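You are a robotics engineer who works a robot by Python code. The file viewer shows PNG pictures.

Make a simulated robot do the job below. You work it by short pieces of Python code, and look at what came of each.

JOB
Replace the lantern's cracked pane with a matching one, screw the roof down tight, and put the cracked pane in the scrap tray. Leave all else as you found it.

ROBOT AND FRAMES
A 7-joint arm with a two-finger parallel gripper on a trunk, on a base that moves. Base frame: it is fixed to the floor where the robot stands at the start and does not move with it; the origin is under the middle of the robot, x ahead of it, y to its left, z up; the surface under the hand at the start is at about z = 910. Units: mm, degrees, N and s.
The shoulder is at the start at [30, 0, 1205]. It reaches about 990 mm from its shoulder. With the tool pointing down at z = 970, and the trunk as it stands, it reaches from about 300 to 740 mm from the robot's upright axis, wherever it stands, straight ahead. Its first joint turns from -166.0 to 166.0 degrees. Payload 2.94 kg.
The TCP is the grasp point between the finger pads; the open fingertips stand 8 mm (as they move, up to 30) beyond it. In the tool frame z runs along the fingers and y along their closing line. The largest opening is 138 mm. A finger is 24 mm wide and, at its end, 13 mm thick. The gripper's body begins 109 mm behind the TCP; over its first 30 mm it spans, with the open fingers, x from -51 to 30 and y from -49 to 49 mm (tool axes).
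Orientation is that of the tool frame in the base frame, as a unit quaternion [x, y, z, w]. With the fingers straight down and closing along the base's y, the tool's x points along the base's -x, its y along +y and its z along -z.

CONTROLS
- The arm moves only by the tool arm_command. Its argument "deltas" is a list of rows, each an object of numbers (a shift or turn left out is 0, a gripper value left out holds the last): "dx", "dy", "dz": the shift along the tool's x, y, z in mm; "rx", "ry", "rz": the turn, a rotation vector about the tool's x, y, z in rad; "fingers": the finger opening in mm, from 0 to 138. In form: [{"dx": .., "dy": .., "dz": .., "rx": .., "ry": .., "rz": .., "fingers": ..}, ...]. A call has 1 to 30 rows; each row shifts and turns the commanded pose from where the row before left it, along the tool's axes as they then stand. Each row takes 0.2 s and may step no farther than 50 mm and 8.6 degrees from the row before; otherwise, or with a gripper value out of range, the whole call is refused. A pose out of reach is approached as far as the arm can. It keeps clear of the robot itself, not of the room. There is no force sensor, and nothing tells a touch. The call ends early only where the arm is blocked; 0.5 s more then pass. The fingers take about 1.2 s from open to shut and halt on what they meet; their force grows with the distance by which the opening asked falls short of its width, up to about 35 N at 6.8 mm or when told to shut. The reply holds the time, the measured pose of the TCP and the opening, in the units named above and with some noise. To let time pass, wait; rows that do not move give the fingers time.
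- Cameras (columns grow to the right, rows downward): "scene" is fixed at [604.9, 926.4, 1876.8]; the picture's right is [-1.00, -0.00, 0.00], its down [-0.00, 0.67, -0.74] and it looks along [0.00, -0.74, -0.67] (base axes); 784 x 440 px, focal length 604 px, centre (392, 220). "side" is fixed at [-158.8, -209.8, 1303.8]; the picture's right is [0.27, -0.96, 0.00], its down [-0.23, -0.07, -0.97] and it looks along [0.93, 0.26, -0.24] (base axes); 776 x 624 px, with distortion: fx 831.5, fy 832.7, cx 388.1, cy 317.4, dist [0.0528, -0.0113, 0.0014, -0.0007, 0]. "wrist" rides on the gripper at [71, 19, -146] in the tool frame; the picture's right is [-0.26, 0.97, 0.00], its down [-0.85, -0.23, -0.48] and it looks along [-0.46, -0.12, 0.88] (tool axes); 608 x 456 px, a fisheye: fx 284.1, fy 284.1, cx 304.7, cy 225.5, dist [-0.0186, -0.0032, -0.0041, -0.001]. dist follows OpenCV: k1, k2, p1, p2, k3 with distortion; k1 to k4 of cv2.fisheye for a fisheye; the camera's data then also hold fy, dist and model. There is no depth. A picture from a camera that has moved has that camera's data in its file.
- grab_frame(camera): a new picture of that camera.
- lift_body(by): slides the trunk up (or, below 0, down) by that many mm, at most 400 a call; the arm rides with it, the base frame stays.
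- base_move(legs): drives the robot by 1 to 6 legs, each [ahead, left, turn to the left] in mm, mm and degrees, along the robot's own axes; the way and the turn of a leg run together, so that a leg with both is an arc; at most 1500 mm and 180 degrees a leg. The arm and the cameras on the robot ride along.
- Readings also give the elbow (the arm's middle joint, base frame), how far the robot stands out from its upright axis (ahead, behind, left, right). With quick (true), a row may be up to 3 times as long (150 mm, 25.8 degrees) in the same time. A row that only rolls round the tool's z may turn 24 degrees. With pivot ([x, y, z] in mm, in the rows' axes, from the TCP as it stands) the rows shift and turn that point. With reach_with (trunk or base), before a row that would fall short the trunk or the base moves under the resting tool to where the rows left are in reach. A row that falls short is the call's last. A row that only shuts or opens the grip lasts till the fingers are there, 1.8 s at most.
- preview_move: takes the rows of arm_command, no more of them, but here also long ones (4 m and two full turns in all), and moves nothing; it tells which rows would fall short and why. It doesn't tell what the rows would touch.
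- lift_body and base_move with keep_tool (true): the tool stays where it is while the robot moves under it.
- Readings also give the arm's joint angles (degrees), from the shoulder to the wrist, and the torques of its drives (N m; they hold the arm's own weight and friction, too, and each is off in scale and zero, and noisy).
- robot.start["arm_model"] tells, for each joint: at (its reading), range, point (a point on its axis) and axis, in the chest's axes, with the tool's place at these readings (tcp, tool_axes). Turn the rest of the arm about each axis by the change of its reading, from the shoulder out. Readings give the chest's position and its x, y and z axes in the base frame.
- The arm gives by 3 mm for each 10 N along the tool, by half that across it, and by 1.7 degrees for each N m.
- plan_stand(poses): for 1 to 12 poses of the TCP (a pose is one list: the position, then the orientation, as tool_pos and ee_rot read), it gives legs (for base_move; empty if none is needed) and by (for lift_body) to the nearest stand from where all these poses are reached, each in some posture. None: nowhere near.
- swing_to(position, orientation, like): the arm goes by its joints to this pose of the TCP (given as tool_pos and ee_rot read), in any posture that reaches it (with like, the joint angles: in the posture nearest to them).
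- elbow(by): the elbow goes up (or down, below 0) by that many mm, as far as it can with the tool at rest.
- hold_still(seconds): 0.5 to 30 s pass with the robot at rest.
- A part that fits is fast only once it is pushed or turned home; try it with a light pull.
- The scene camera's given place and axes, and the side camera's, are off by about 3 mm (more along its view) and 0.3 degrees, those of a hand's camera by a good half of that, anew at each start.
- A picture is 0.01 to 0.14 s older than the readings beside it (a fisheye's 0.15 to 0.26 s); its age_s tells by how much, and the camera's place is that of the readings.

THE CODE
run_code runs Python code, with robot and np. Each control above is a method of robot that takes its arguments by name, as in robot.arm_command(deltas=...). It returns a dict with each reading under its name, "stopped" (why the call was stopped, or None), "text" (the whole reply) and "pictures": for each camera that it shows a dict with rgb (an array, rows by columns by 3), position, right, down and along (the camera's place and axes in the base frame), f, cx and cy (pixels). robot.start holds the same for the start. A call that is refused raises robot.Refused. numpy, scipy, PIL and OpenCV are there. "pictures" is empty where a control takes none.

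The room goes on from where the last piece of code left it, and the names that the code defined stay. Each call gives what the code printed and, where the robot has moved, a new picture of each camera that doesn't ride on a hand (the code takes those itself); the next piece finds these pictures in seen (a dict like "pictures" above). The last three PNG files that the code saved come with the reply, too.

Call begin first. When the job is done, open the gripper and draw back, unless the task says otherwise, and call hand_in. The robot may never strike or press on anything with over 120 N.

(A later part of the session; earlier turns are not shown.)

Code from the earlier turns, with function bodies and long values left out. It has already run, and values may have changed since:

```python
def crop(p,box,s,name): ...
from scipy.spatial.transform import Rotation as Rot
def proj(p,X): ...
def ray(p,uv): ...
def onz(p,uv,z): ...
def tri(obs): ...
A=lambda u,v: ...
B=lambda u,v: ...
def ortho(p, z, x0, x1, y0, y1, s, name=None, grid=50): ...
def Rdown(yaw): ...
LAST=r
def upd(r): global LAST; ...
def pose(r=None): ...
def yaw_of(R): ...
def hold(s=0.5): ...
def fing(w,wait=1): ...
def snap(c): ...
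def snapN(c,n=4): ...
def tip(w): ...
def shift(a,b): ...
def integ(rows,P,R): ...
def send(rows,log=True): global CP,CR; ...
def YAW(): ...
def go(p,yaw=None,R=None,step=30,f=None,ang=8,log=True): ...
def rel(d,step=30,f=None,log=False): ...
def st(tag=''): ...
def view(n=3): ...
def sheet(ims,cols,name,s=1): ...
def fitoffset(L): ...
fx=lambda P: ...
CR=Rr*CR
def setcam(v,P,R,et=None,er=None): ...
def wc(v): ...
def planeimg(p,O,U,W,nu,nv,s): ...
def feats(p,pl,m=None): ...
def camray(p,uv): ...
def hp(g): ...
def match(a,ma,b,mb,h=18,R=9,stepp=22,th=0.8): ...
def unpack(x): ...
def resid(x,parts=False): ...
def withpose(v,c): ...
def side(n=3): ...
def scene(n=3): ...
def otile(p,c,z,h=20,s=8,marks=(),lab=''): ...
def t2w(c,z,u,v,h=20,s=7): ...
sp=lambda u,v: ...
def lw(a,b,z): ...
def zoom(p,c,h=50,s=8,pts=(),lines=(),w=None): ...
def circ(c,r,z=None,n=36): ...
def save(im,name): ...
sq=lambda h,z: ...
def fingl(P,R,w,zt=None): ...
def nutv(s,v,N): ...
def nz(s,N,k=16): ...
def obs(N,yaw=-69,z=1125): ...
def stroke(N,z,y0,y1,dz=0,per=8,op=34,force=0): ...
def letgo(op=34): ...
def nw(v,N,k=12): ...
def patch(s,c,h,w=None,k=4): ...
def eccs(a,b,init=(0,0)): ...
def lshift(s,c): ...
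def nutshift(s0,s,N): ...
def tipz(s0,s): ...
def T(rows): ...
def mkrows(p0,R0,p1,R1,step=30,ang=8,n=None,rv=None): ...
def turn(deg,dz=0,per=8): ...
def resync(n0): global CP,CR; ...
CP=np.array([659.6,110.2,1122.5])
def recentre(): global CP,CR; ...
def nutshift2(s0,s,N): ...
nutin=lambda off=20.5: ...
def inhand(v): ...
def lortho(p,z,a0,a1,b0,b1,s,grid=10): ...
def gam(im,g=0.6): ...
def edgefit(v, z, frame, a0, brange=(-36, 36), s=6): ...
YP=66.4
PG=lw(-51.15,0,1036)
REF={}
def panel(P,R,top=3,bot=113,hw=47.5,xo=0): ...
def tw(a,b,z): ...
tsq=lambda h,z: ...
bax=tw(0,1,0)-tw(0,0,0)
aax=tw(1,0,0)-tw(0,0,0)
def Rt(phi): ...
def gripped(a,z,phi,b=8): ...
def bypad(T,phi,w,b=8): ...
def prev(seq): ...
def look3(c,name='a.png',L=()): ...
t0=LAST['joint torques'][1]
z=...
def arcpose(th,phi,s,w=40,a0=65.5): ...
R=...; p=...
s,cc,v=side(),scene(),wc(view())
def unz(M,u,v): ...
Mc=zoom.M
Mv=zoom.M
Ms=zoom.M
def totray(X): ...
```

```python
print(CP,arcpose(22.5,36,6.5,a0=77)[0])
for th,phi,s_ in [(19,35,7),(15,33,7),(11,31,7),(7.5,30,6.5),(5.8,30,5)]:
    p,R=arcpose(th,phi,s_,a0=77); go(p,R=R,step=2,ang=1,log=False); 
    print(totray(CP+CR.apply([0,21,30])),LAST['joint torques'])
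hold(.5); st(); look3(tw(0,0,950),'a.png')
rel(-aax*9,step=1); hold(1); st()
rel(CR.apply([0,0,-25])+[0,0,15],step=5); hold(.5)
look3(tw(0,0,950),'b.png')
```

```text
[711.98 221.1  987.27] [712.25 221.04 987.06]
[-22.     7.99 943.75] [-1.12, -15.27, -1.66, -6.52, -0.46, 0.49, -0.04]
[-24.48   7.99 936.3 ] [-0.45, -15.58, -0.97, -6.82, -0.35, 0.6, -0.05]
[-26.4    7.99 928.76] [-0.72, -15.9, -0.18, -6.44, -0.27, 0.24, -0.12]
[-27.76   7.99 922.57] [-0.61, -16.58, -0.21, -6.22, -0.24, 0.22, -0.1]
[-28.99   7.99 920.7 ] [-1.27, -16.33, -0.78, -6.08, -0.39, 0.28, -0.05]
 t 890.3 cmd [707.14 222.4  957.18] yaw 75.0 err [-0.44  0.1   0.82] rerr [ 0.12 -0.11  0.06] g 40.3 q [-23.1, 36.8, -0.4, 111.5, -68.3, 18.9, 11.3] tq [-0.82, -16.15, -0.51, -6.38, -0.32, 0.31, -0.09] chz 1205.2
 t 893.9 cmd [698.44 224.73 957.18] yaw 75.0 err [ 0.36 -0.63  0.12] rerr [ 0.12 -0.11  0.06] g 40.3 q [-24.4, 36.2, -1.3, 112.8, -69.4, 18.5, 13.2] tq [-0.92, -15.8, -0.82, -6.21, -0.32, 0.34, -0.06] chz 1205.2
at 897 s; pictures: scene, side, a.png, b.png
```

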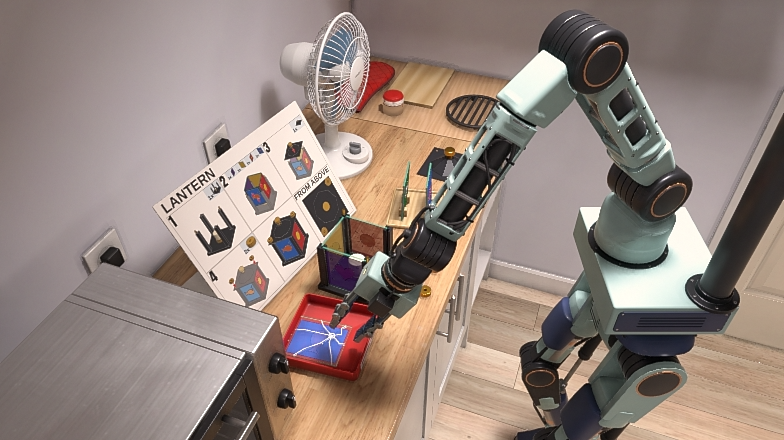

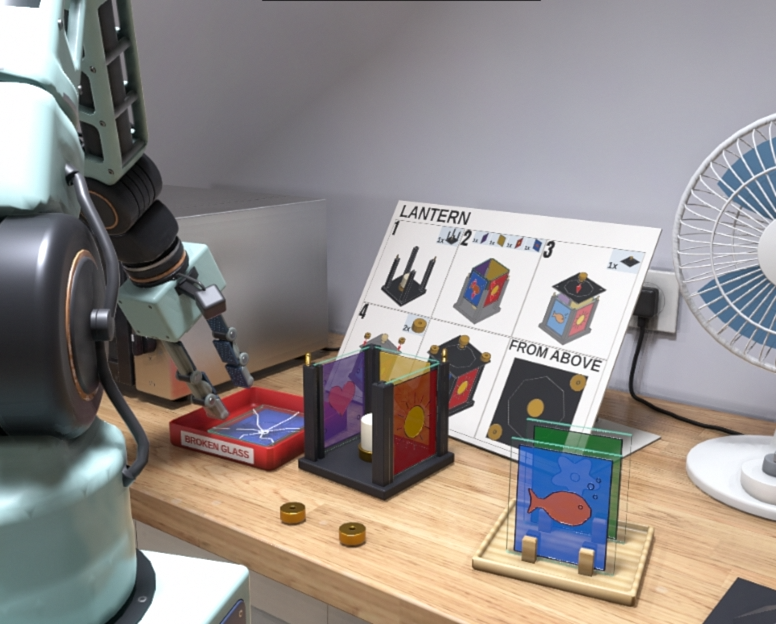

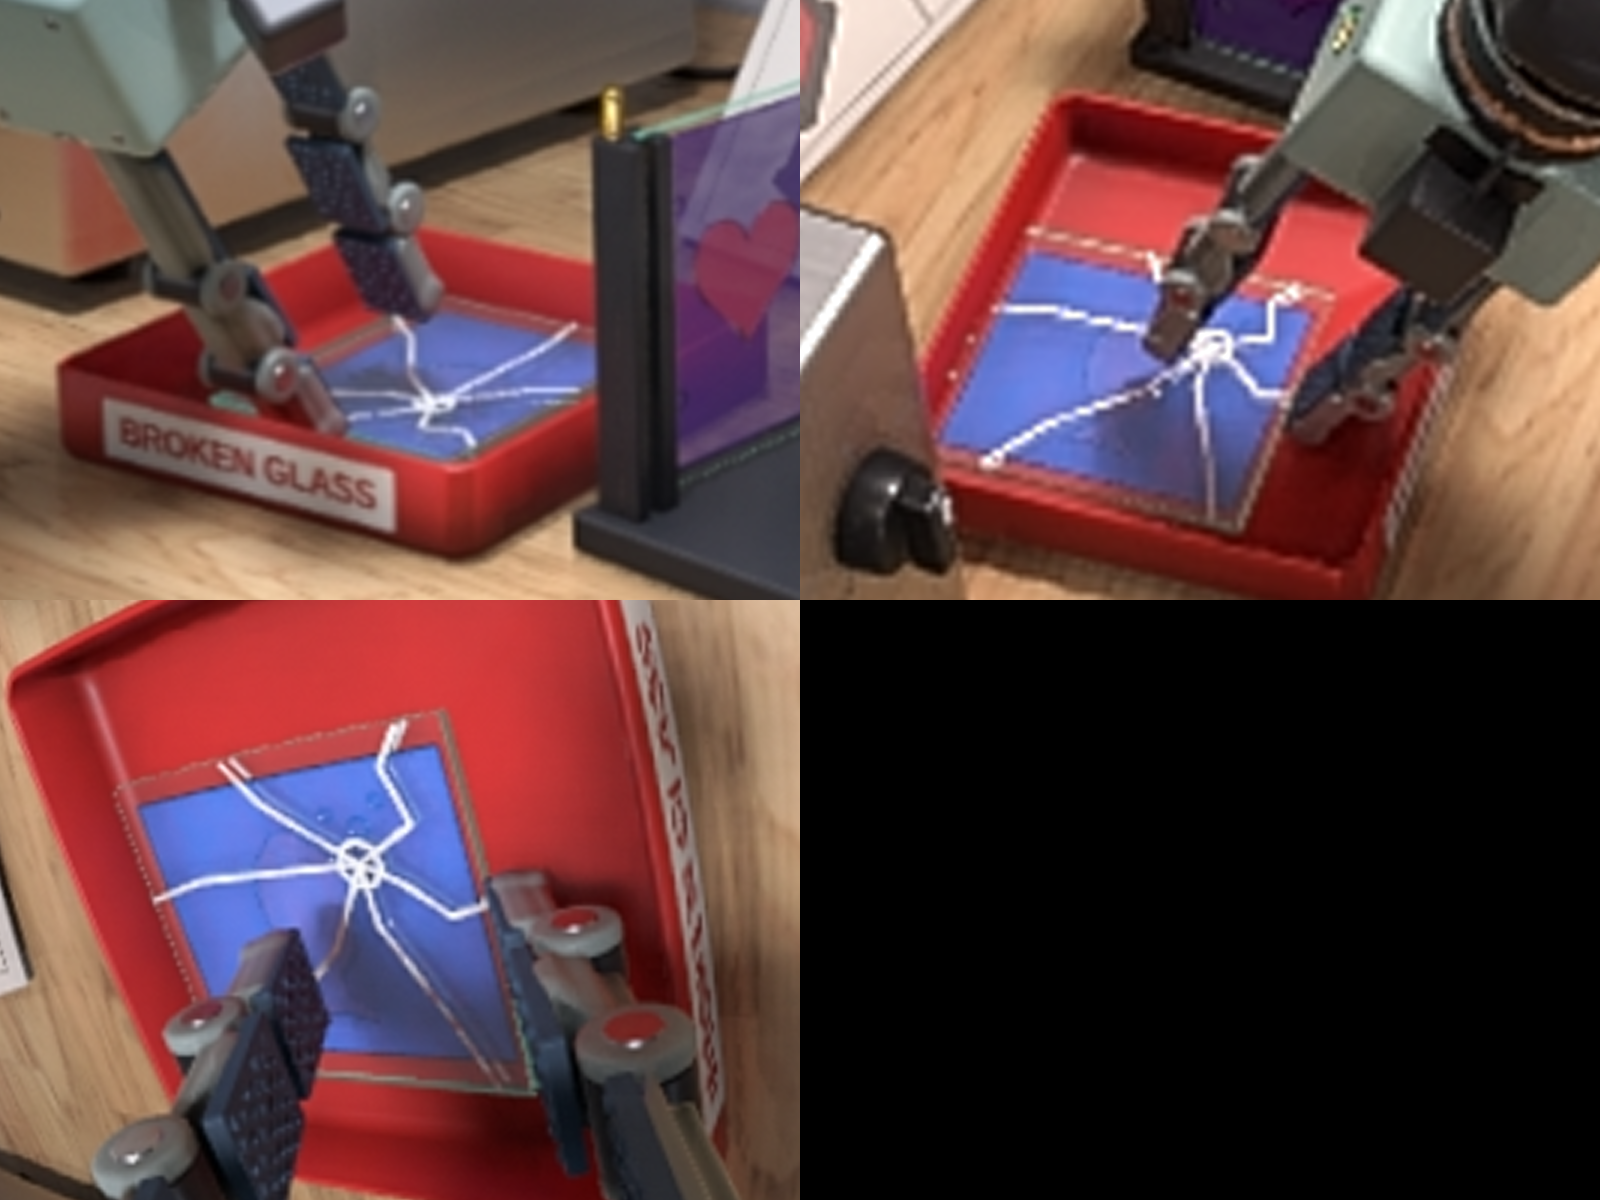

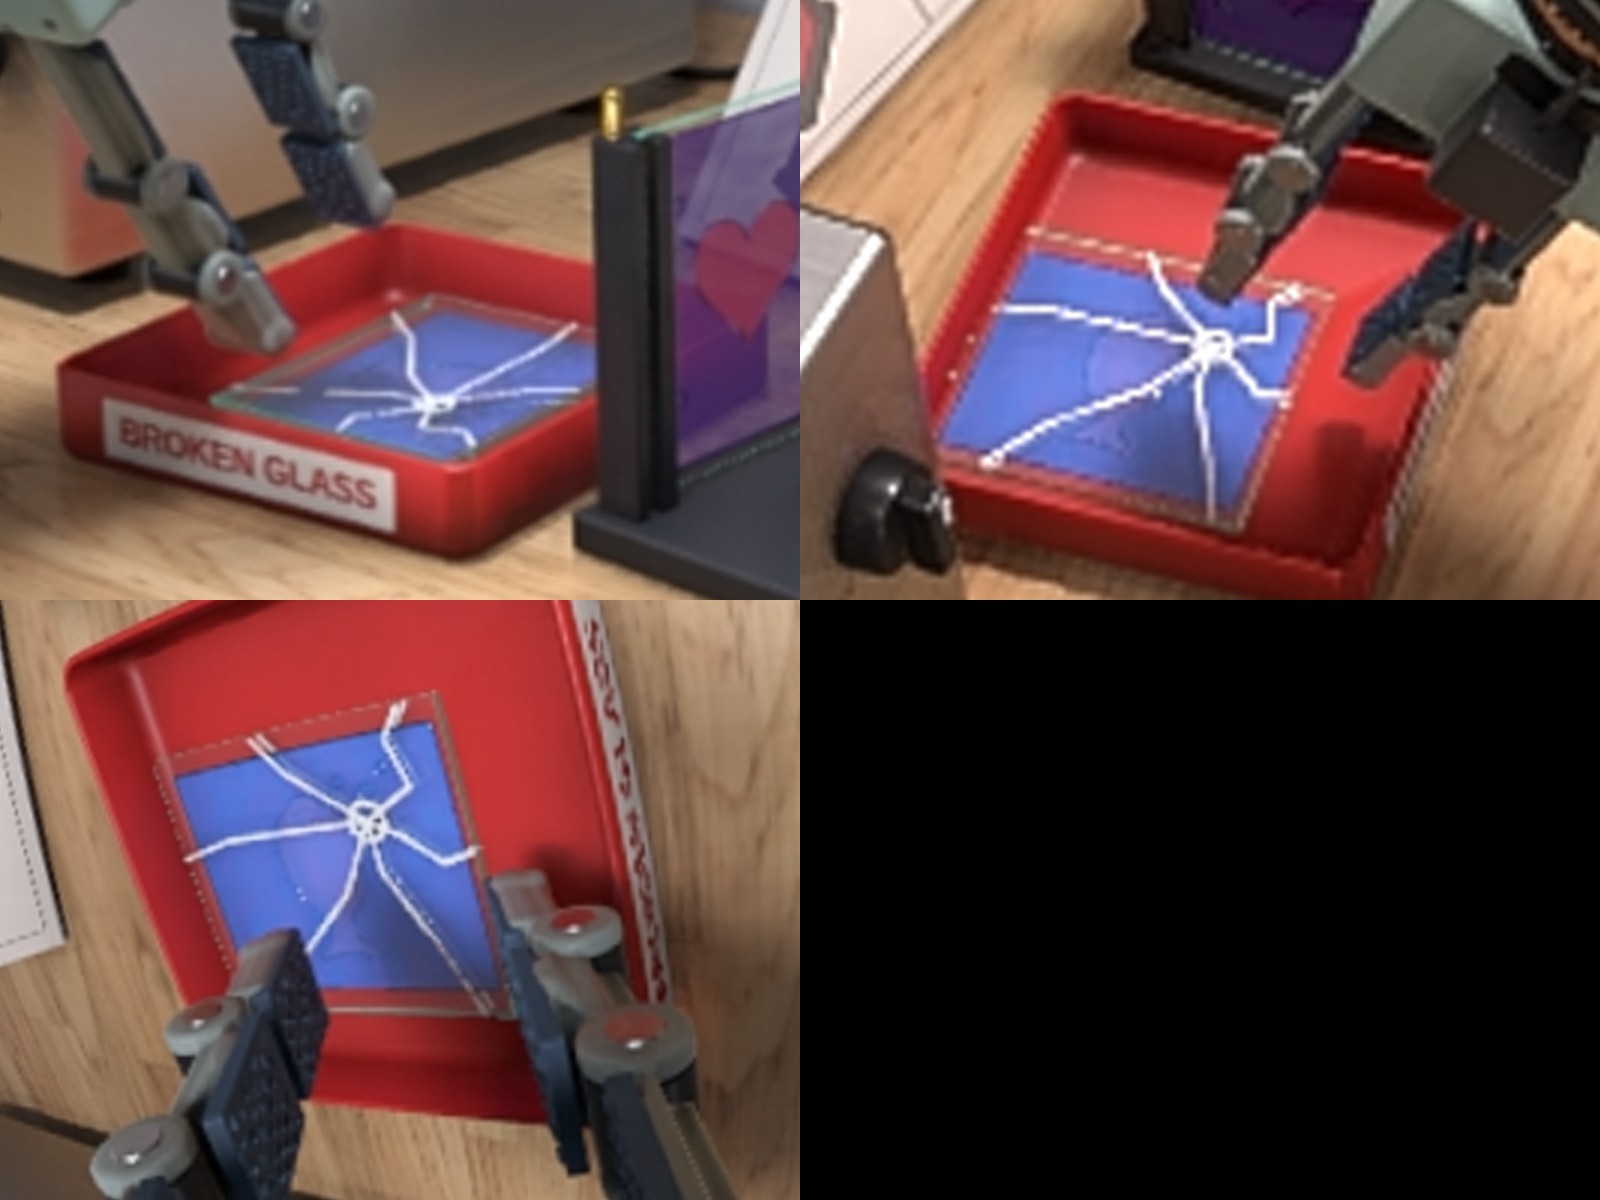

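```python
go(tw(-70,8,1100),R=Rt(15),step=15,ang=3); go(tw(-90,-20,1160),R=Rt(0),step=15,ang=3); st(); recentre(); fing(138)
EV=[]
for p,y in [(lw(25,0,1085),-24),(lw(-48,-55,1085),-114),(lw(-30,55,1085),66)]:
    go([p[0],p[1],max(CP[2],1110)],y); go(p,y,step=10); EV.append(wc(view(5)))
save(np.vstack([gam(lortho(v,1033,-62,-38,-62,62,12,0),.5) for v in EV]),'a.png')
go([CP[0],CP[1],1130]); 
KV=[]
for p,y in [((545,-130,1090),82),((500,-215,1090),-98),((590,-195,1090),-8),((525,-175,1080),82)]:
    go([p[0],p[1],1120],y); go(p,y,step=10); KV.append(wc(view(5))); st()
KC=np.array([527.,-176.]); KA=-7.5
def kw(a,b,z):
    t=np.radians(KA); return np.array([KC[0]+a*np.cos(t)-b*np.sin(t),KC[1]+a*np.sin(t)+b*np.cos(t),z])
def fortho(fr,p,z,a0,a1,b0,b1,s):
    return planeimg(p,fr(a1,b1,z),fr(0,-1,0)-fr(0,0,0),fr(-1,0,0)-fr(0,0,0),b1-b0,a1-a0,s)[0]
save(np.vstack([fortho(kw,v,1025,-12,12,-62,62,12) for v in KV]),'b.png')
for z in (1023,1025,1027): print(z,[tuple(np.round(edgefit(v,z,kw,0)[:4],2).tolist()) for v in KV])
sheet([v['rgb'] for v in KV],2,'c.png',1.4)
```

```text
t 900.6 cmd [ 637.86  211.97 1160.  ] yaw 75.0 err [ 1.24 -0.87 -0.1 ] rerr [-0.16  0.02  0.14] g 40.3 q [7.3, 23.6, 29.9, 90.1, -12.4, 69.5, -50.2] tq [-0.82, -13.84, 1.46, -8.0, -0.06, 0.17, -0.05] chz 1205.2
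recentre t 905.0 cmd [ 600.   60. 1220.] yaw 0.0 err [ 1.6 -0.9  0.1] rerr [ 0.23 -0.11 -0.11] g 40.3 q [3.5, 10.6, 0.9, 95.0, -0.1, 74.5, -2.6] tq [-0.75, -11.33, -0.02, -8.34, -0.06, 0.13, -0.05] chz 1204.9
 t 928.1 cmd [ 544.99 -129.96 1090.  ] yaw 82.0 err [ 0.31 -0.44  1.1 ] rerr [ 0.16 -0.01 -0.12] g 137.4 q [36.6, 17.5, 9.6, 108.4, -3.5, 54.4, -107.3] tq [-0.9, -12.9, 0.06, -7.61, -0.06, 0.12, -0.08] chz 1204.9
 t 935.3 cmd [ 499.98 -215.04 1090.  ] yaw -98.0 err [-0.38  0.24  1.6 ] rerr [ 0.    0.   -0.03] g 137.4 q [21.9, 20.0, -22.6, 106.2, 9.1, 55.6, 49.5] tq [-1.08, -12.84, -1.46, -7.6, -0.05, 0.15, -0.06] chz 1204.9
 t 939.9 cmd [ 590.03 -195.05 1090.  ] yaw -8.0 err [ 0.57 -0.65  0.2 ] rerr [-0.11  0.01 -0.03] g 137.4 q [29.3, 27.4, -4.1, 92.8, 2.0, 59.9, -25.8] tq [-0.95, -15.65, -0.52, -8.0, -0.07, 0.15, -0.07] chz 1204.9
 t 944.5 cmd [ 524.95 -175.03 1080.  ] yaw 82.0 err [ 0.45 -0.07  1.1 ] rerr [-0.17 -0.15  0.13] g 137.4 q [44.0, 19.1, 11.2, 107.9, -4.7, 53.2, -112.5] tq [-0.74, -13.16, 0.35, -7.47, -0.07, 0.13, -0.04] chz 1204.9
1023 [(2.5, 0.96, 47.5, -47.0), (3.73, 1.09, 47.33, -47.33), (2.77, 0.9, 47.67, -46.67), (2.27, 0.9, 46.67, -47.67)]
1025 [(2.38, 0.96, 46.83, -46.83), (3.68, 1.1, 47.0, -46.5), (2.71, 0.91, 47.33, -46.17), (2.02, 0.9, 45.5, -47.83)]
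1027 [(2.27, 0.96, 46.17, -46.5), (3.64, 1.1, 46.83, -45.83), (2.65, 0.93, 47.0, -45.67), (1.78, 0.89, 44.5, -48.0)]
at 944 s; pictures: scene, side, a.png, b.png, c.png
```

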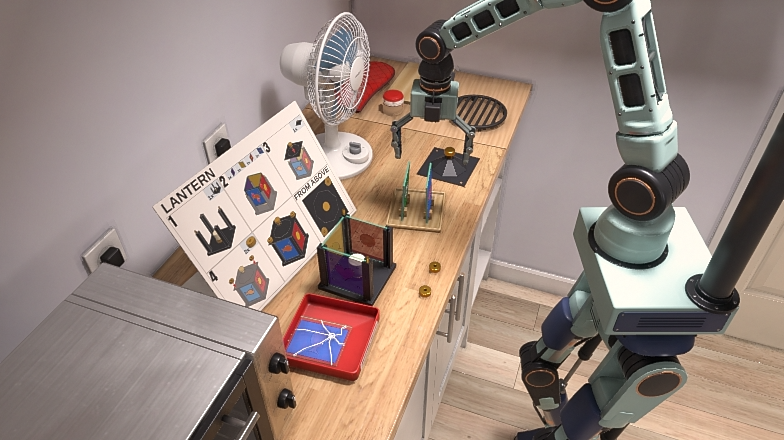

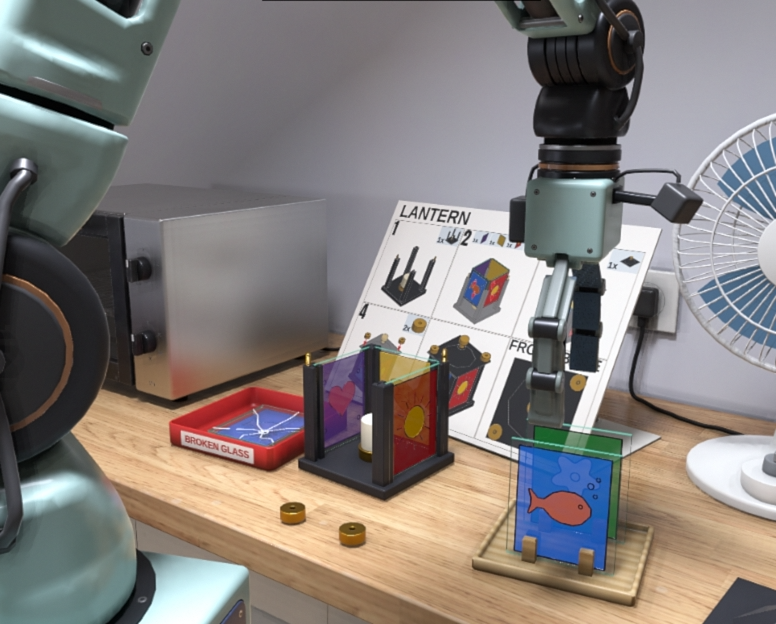

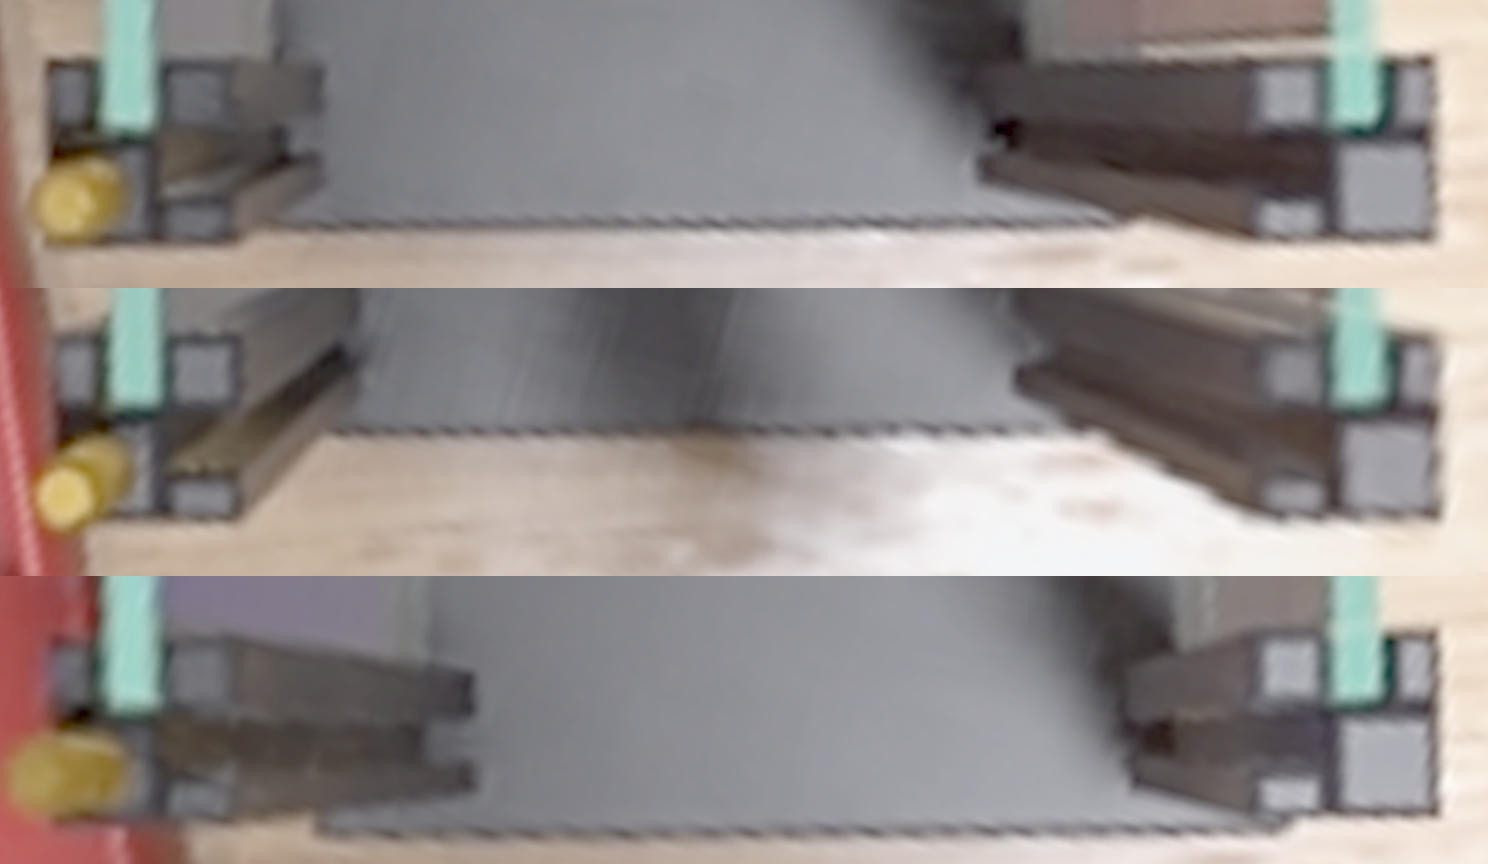

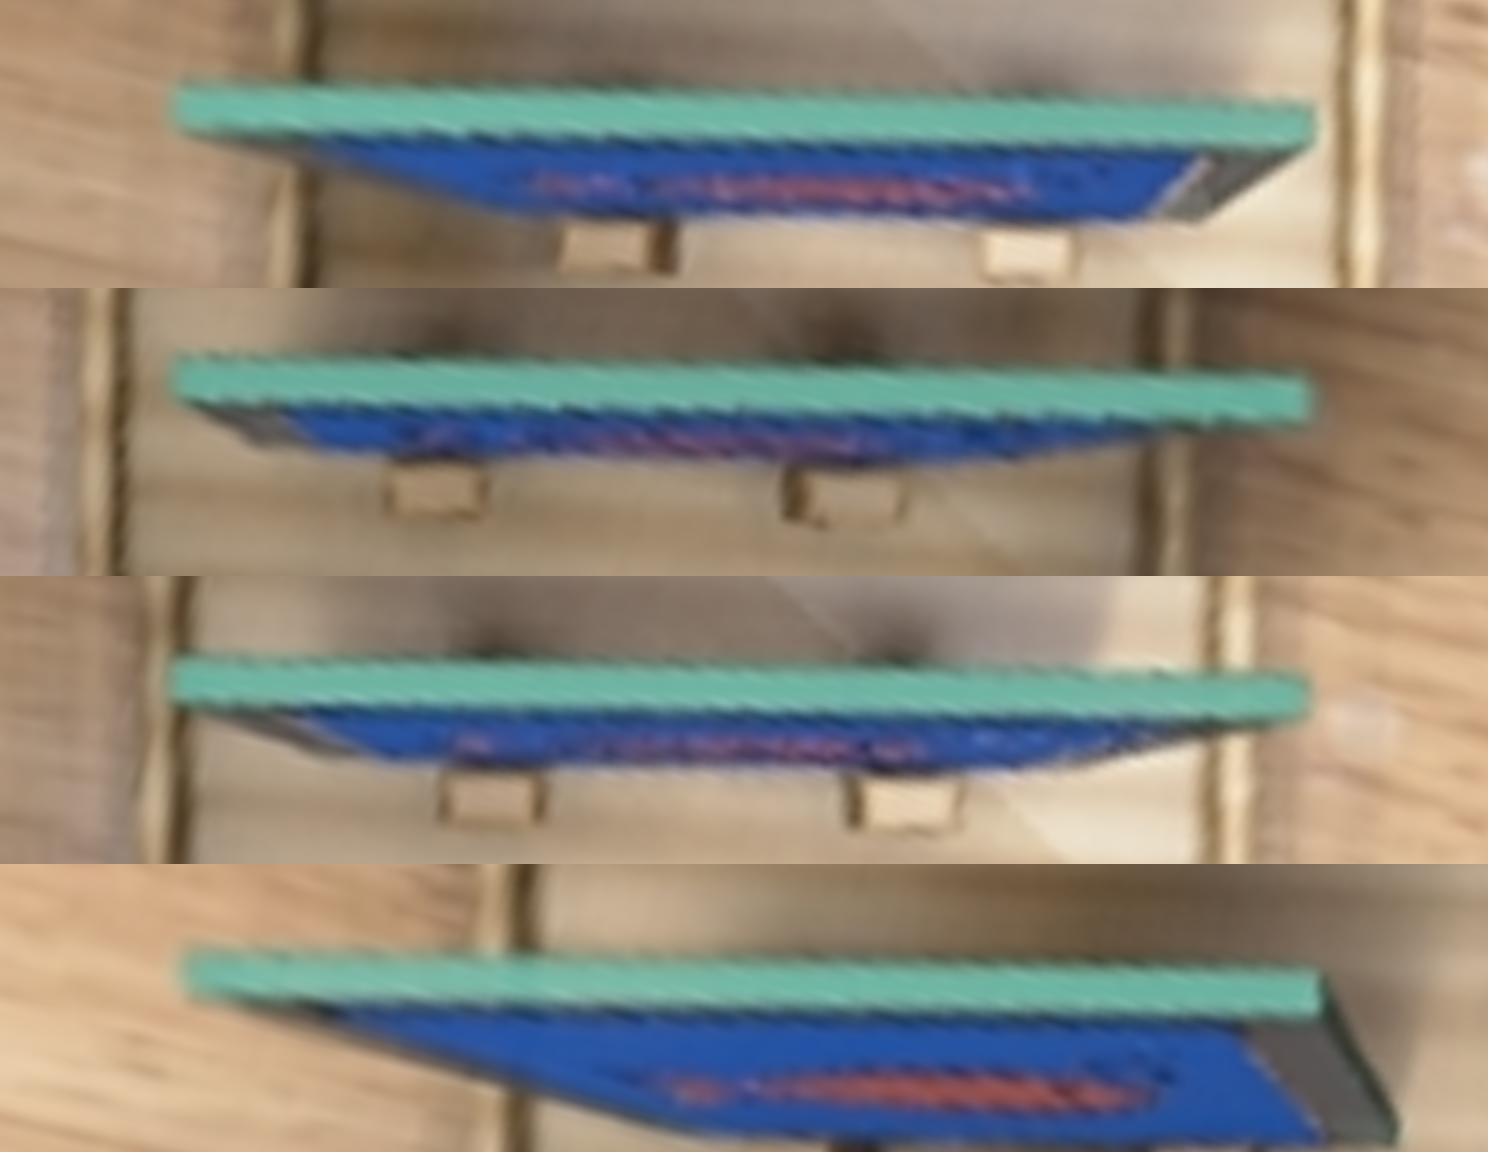

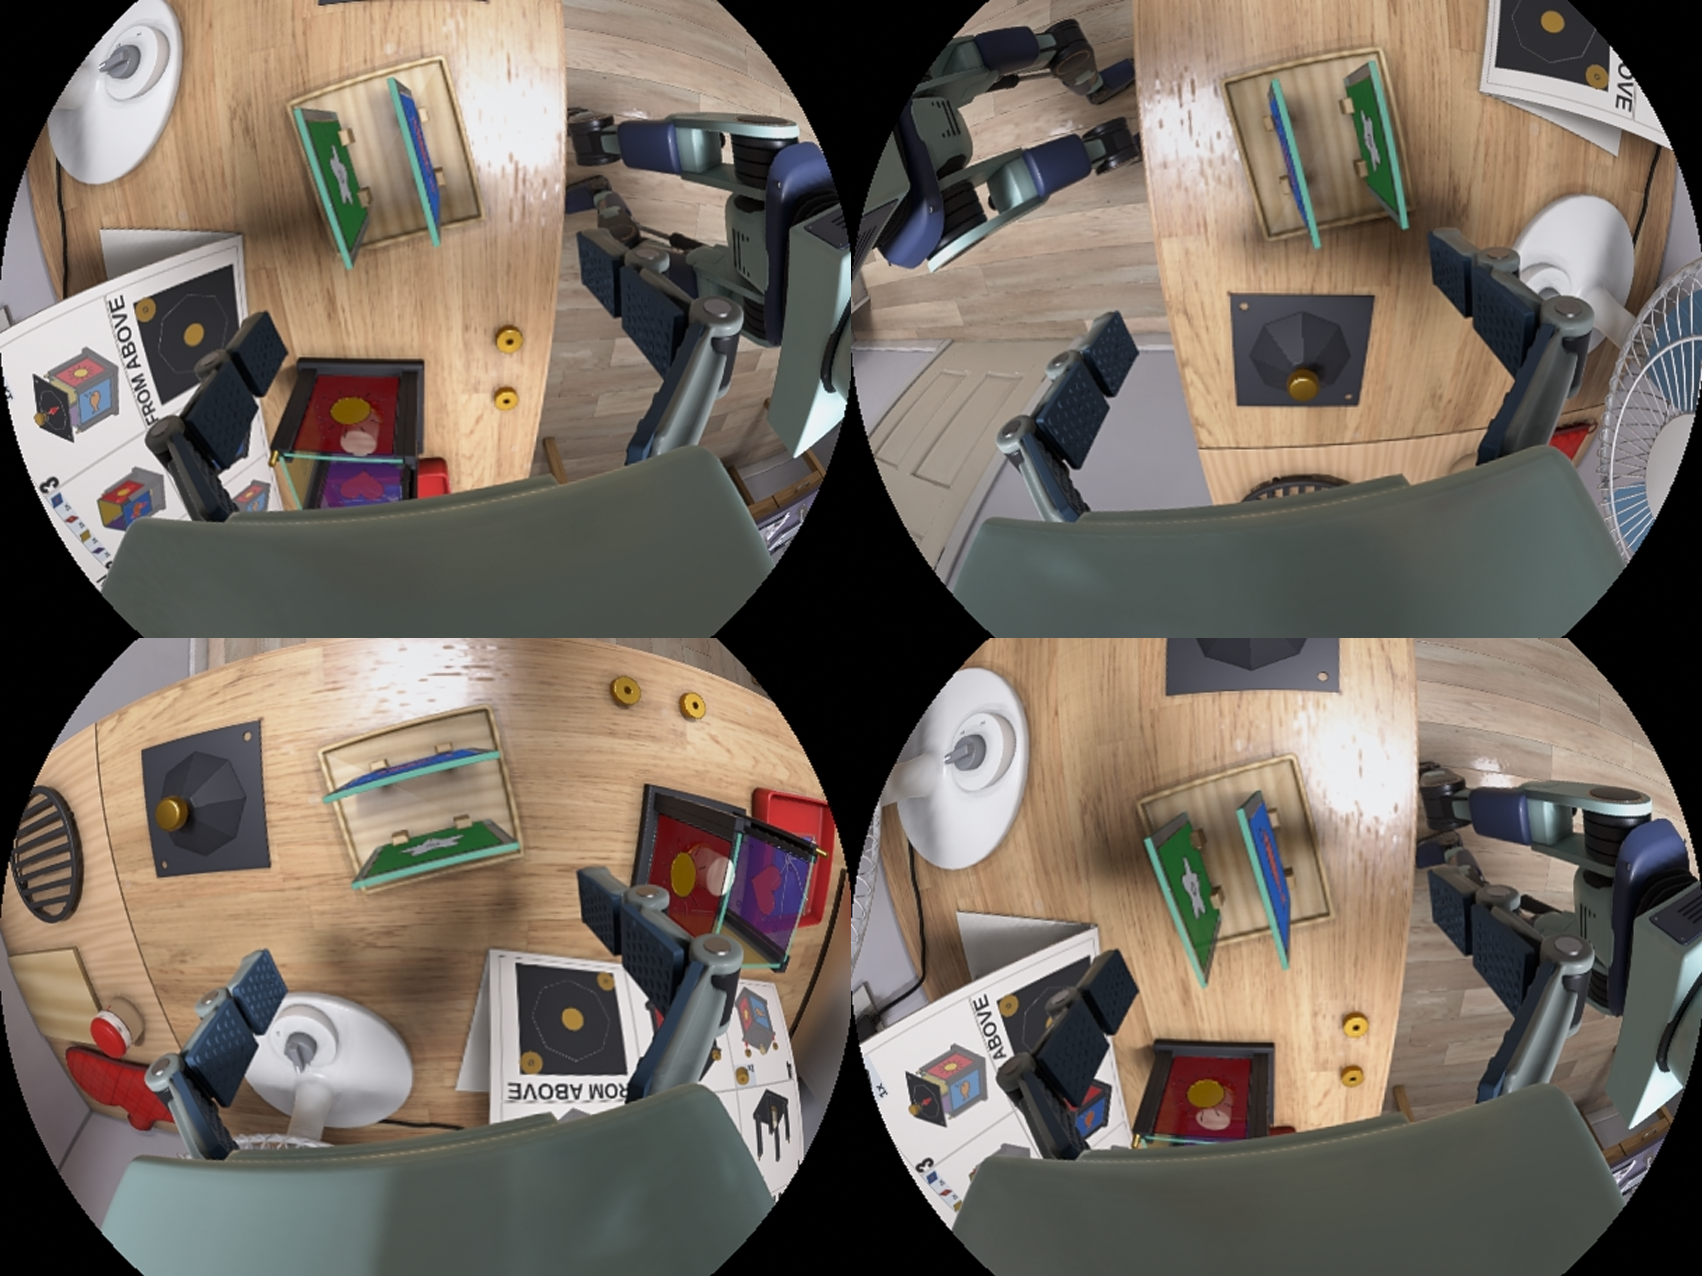

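```python
YK=81.55; KG=kw(2.2,-0.1,1027)
go([KG[0],KG[1],1085],YK); fing(20,3); go([KG[0],KG[1],1060],YK,step=6); hold(.5); st()
go(KG,YK,step=4); hold(.5); st()
k0=(side(6),wc(view(5)),scene(6))
fing(12,1); fing(8,1); fing(0,3); st('pane')
k1=(side(6),wc(view(5)),scene(6)); Lk=panel(CP,CR,3.5,112.5)
for dz in (3,7,25):
    rel([0,0,dz],step=2); hold(.5); st('lift')
k2=(side(6),wc(view(5)),scene(6))
sheet([zoom(k0[0],kw(0,0,985),90,4,w=100,lines=Lk),zoom(k1[0],kw(0,0,985),90,4,w=100,lines=Lk),zoom(k2[0],kw(0,0,985),90,4,w=100,lines=panel(CP,CR,3.5,112.5))],2,'a.png')
def hand(v,k=7):
    q=setcam(v,np.zeros(3),Rot.identity()); return zoom(q,[30,0,40],55,k,w=45,lines=panel(np.zeros(3),Rot.identity(),3.5,112.5))
sheet([hand(REF[1170][1]),hand(k0[1]),hand(k2[1])],3,'b.png')
```

```text
t 948.8 cmd [ 529.2  -176.43 1060.  ] yaw 81.5 err [ 0.2  -0.27 -0.4 ] rerr [-0.17 -0.15 -0.15] g 20.2 q [43.5, 21.5, 10.8, 108.2, -5.3, 50.6, -111.4] tq [-0.9, -13.58, 0.36, -7.25, -0.08, 0.14, -0.07] chz 1204.9
 t 951.4 cmd [ 529.2  -176.43 1027.  ] yaw 81.5 err [ 0.1  -0.57 -1.  ] rerr [-0.17 -0.15 -0.15] g 20.5 q [42.9, 24.7, 10.4, 109.9, -6.2, 45.8, -110.6] tq [-0.7, -14.03, 0.47, -6.92, -0.07, 0.12, -0.07] chz 1204.9
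pane t 954.9 cmd [ 529.2  -176.43 1027.  ] yaw 81.5 err [-0.1  -0.57 -1.1 ] rerr [-0.06  0.25 -0.06] g 4.3 q [42.9, 24.8, 10.3, 109.7, -6.3, 46.0, -110.6] tq [-1.0, -14.33, 0.75, -7.51, 0.06, -0.38, -0.07] chz 1204.9
lift t 956.6 cmd [ 529.2  -176.43 1030.  ] yaw 81.5 err [-1.1   0.53 -1.3 ] rerr [-0.16  0.01  0.01] g 4.3 q [43.0, 24.5, 10.4, 109.8, -6.1, 46.1, -110.7] tq [-0.88, -14.08, 0.45, -7.31, -0.05, 0.04, -0.06] chz 1204.9
lift t 958.1 cmd [ 529.2  -176.43 1037.  ] yaw 81.5 err [ 0.3   0.33 -0.2 ] rerr [-0.09 -0.07  0.01] g 4.3 q [43.1, 23.7, 10.6, 109.4, -5.9, 47.3, -110.9] tq [-1.03, -13.73, 0.38, -7.45, -0.07, 0.1, -0.06] chz 1204.9
lift t 961.5 cmd [ 529.2  -176.43 1062.  ] yaw 81.5 err [-1.2  -0.87  0.8 ] rerr [-0.17 -0.15  0.01] g 4.3 q [43.5, 21.3, 10.9, 108.2, -5.2, 50.8, -111.5] tq [-0.93, -13.26, 0.41, -7.68, -0.12, 0.08, -0.05] chz 1204.9
at 962 s; pictures: scene, side, a.png, b.png
```

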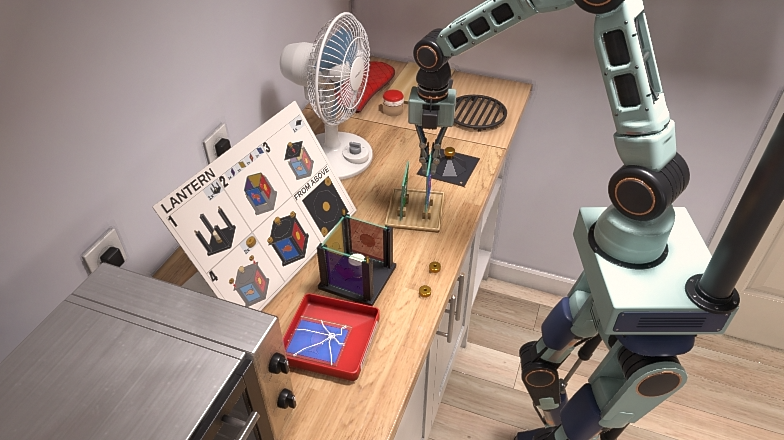

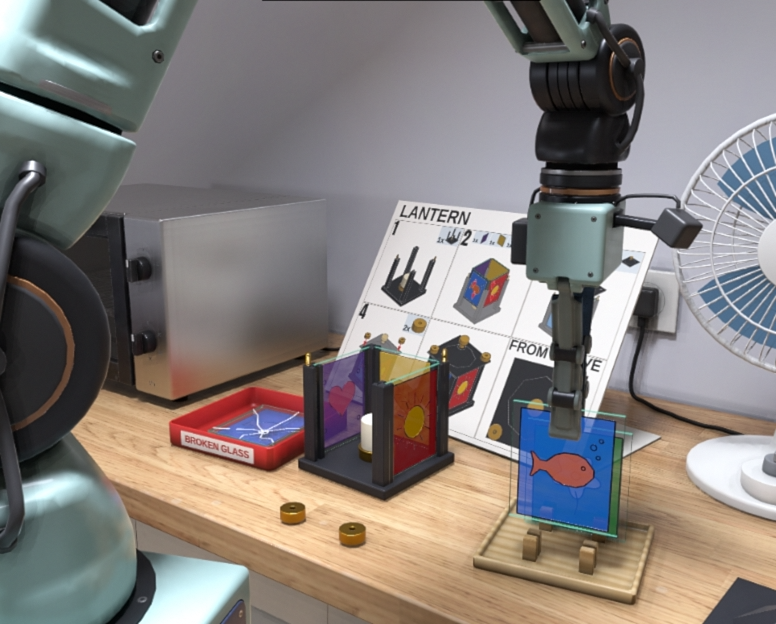

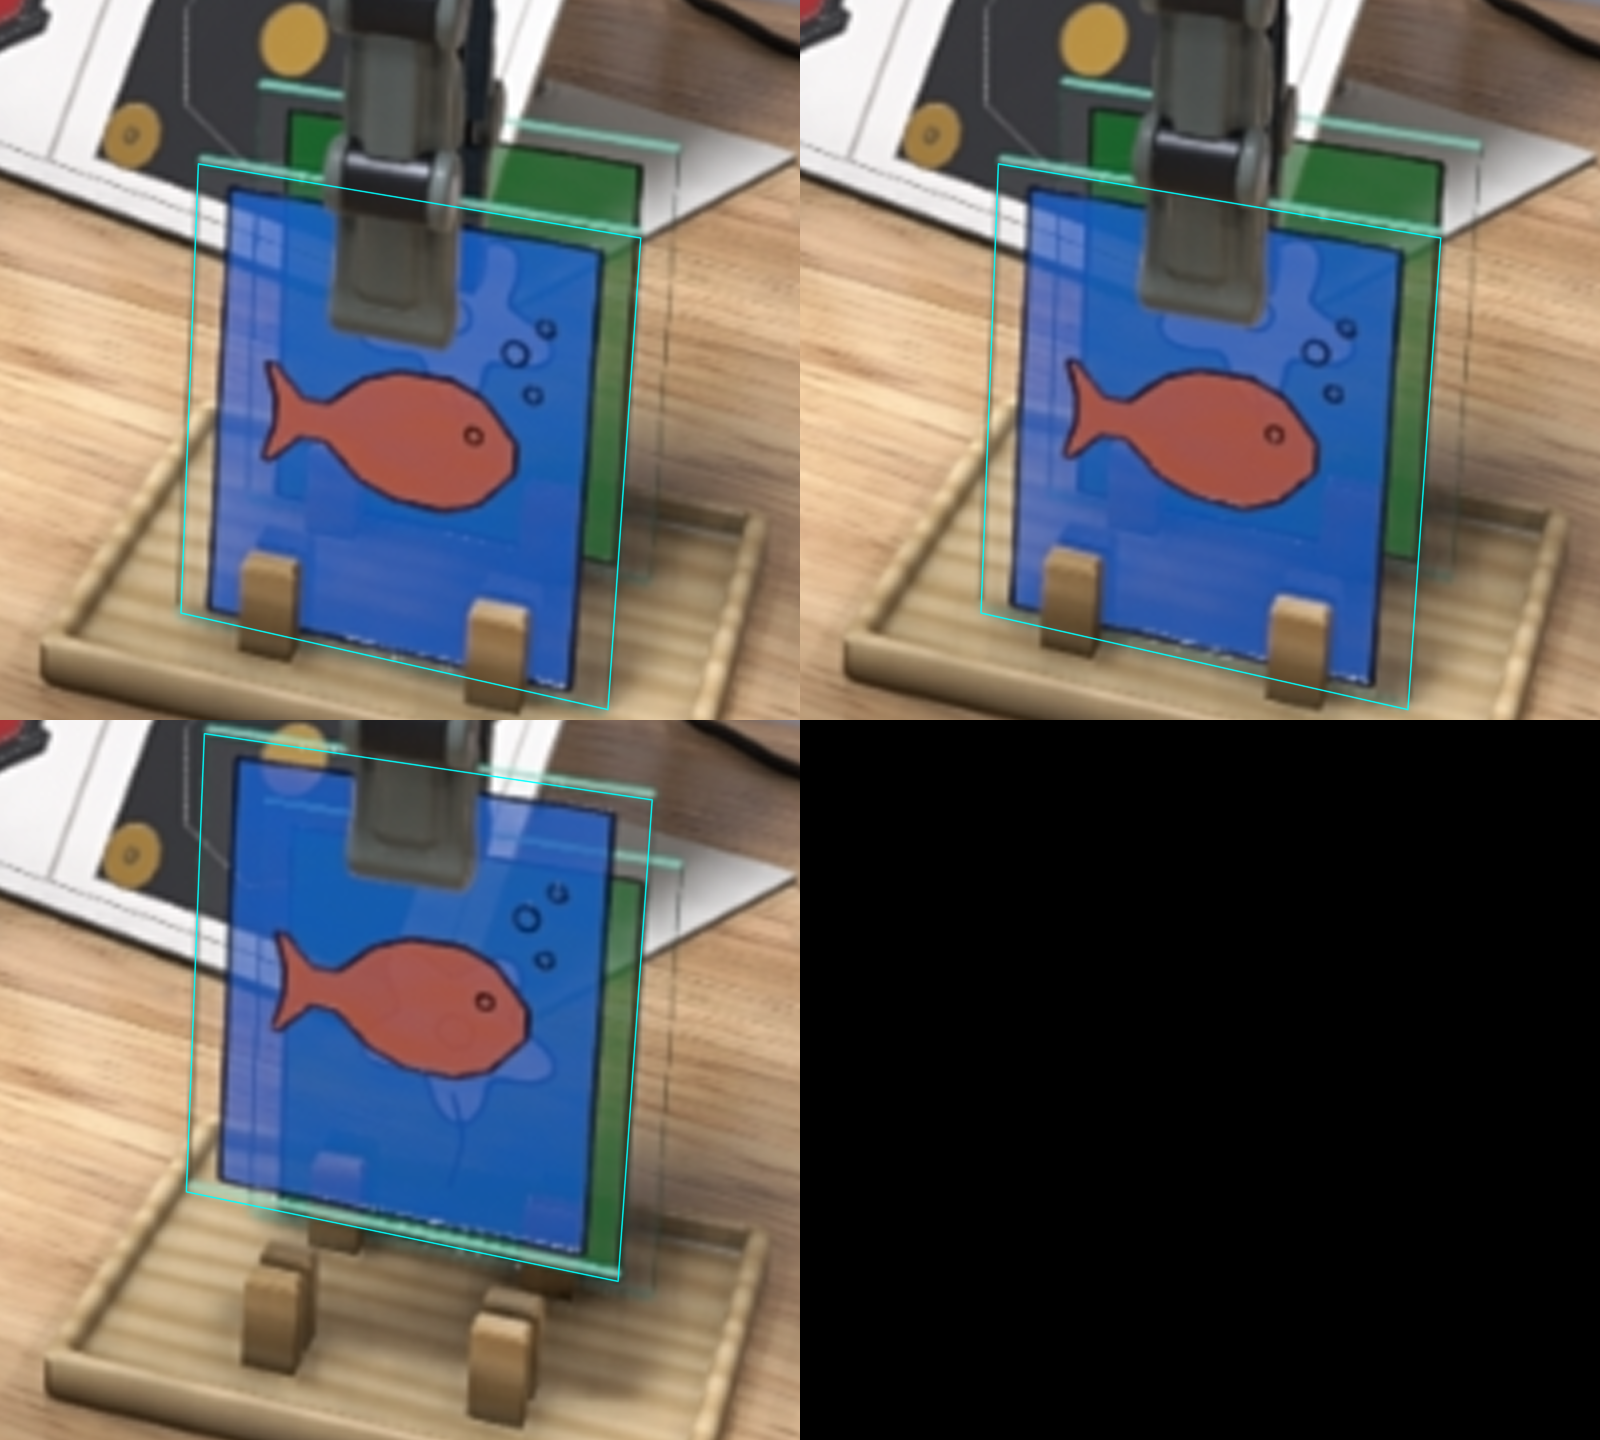

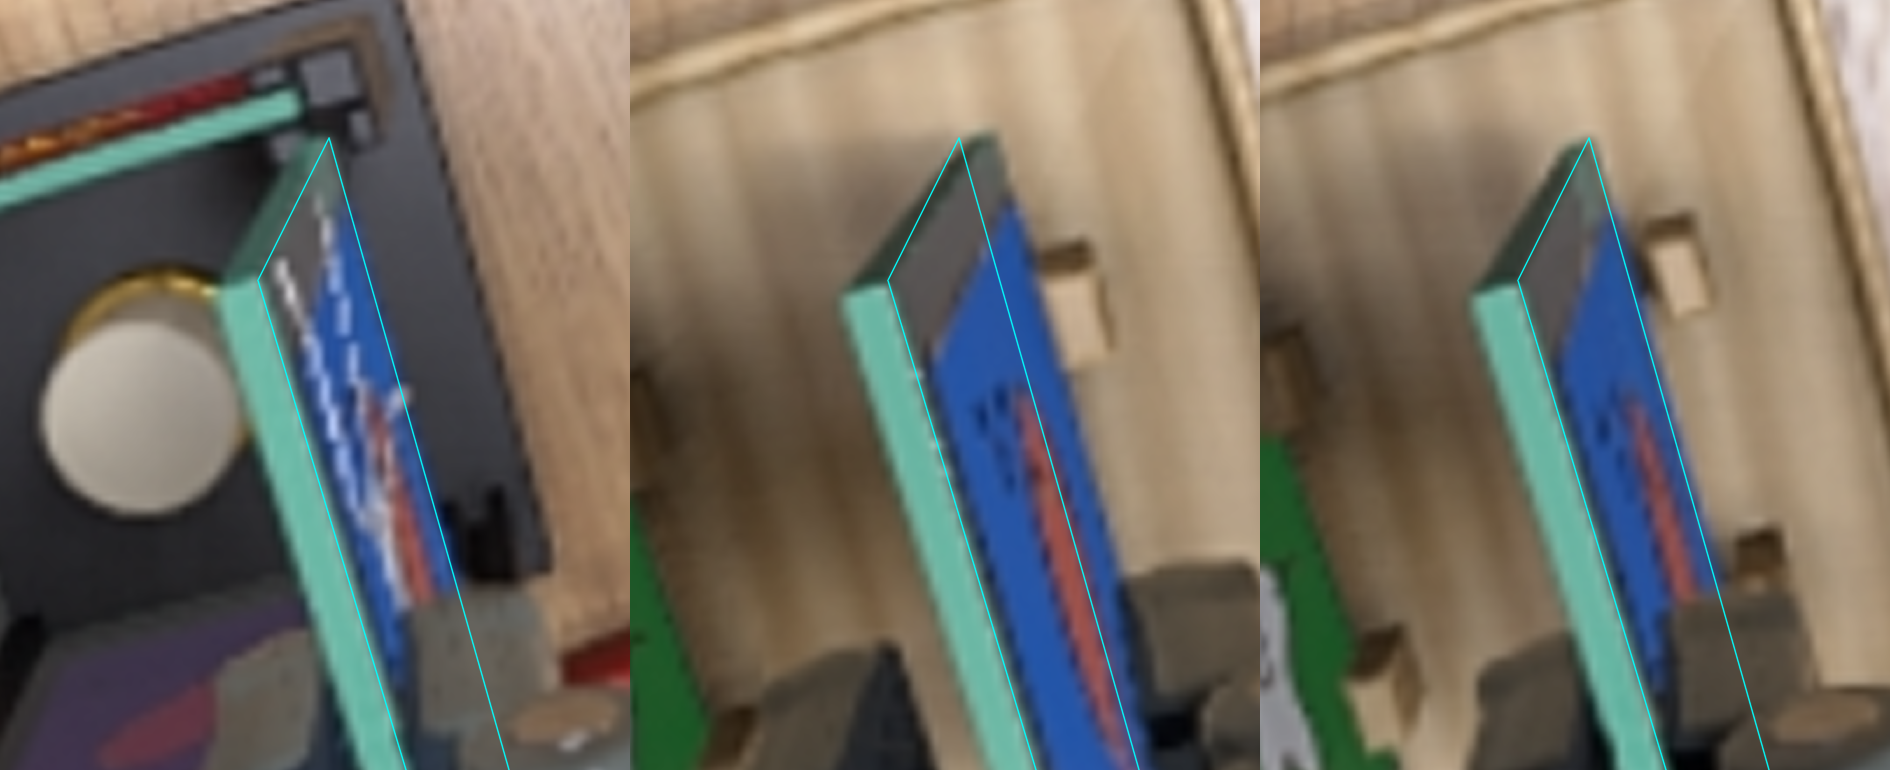

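```python
go([CP[0],CP[1],1185],step=10); go([PG[0],PG[1],1185],YP,step=12,ang=3); go([PG[0],PG[1],1152],YP,step=4); hold(1); st()
n1=(side(6),wc(view(5)),scene(6))
def cmp(q,r_,name):
    rows=[]
    for a in (r_,q):
        w=setcam(a[1],np.zeros(3),Rot.identity())
        rows.append(np.hstack([gam(zoom(a[0],lw(-51,0,1040),25,10,w=50),.7),gam(zoom(w,[47,0,112],25,10,w=25),.6),gam(zoom(a[2],lw(-51,0,1035),31.25,8,w=25),.7)[:500]]))
    save(np.vstack(rows),name)
cmp(n1,REF[1152],'a.png')
```

```text
t 973.1 cmd [ 641.24   60.88 1152.  ] yaw 66.4 err [-0.54 -0.08 -0.2 ] rerr [ 0.    0.   -0.23] g 4.3 q [19.1, 20.5, 21.2, 94.2, -7.9, 66.8, -62.1] tq [-0.73, -13.79, 1.0, -8.56, -0.09, 0.13, -0.07] chz 1204.8
at 974 s; pictures: scene, side, a.png
```

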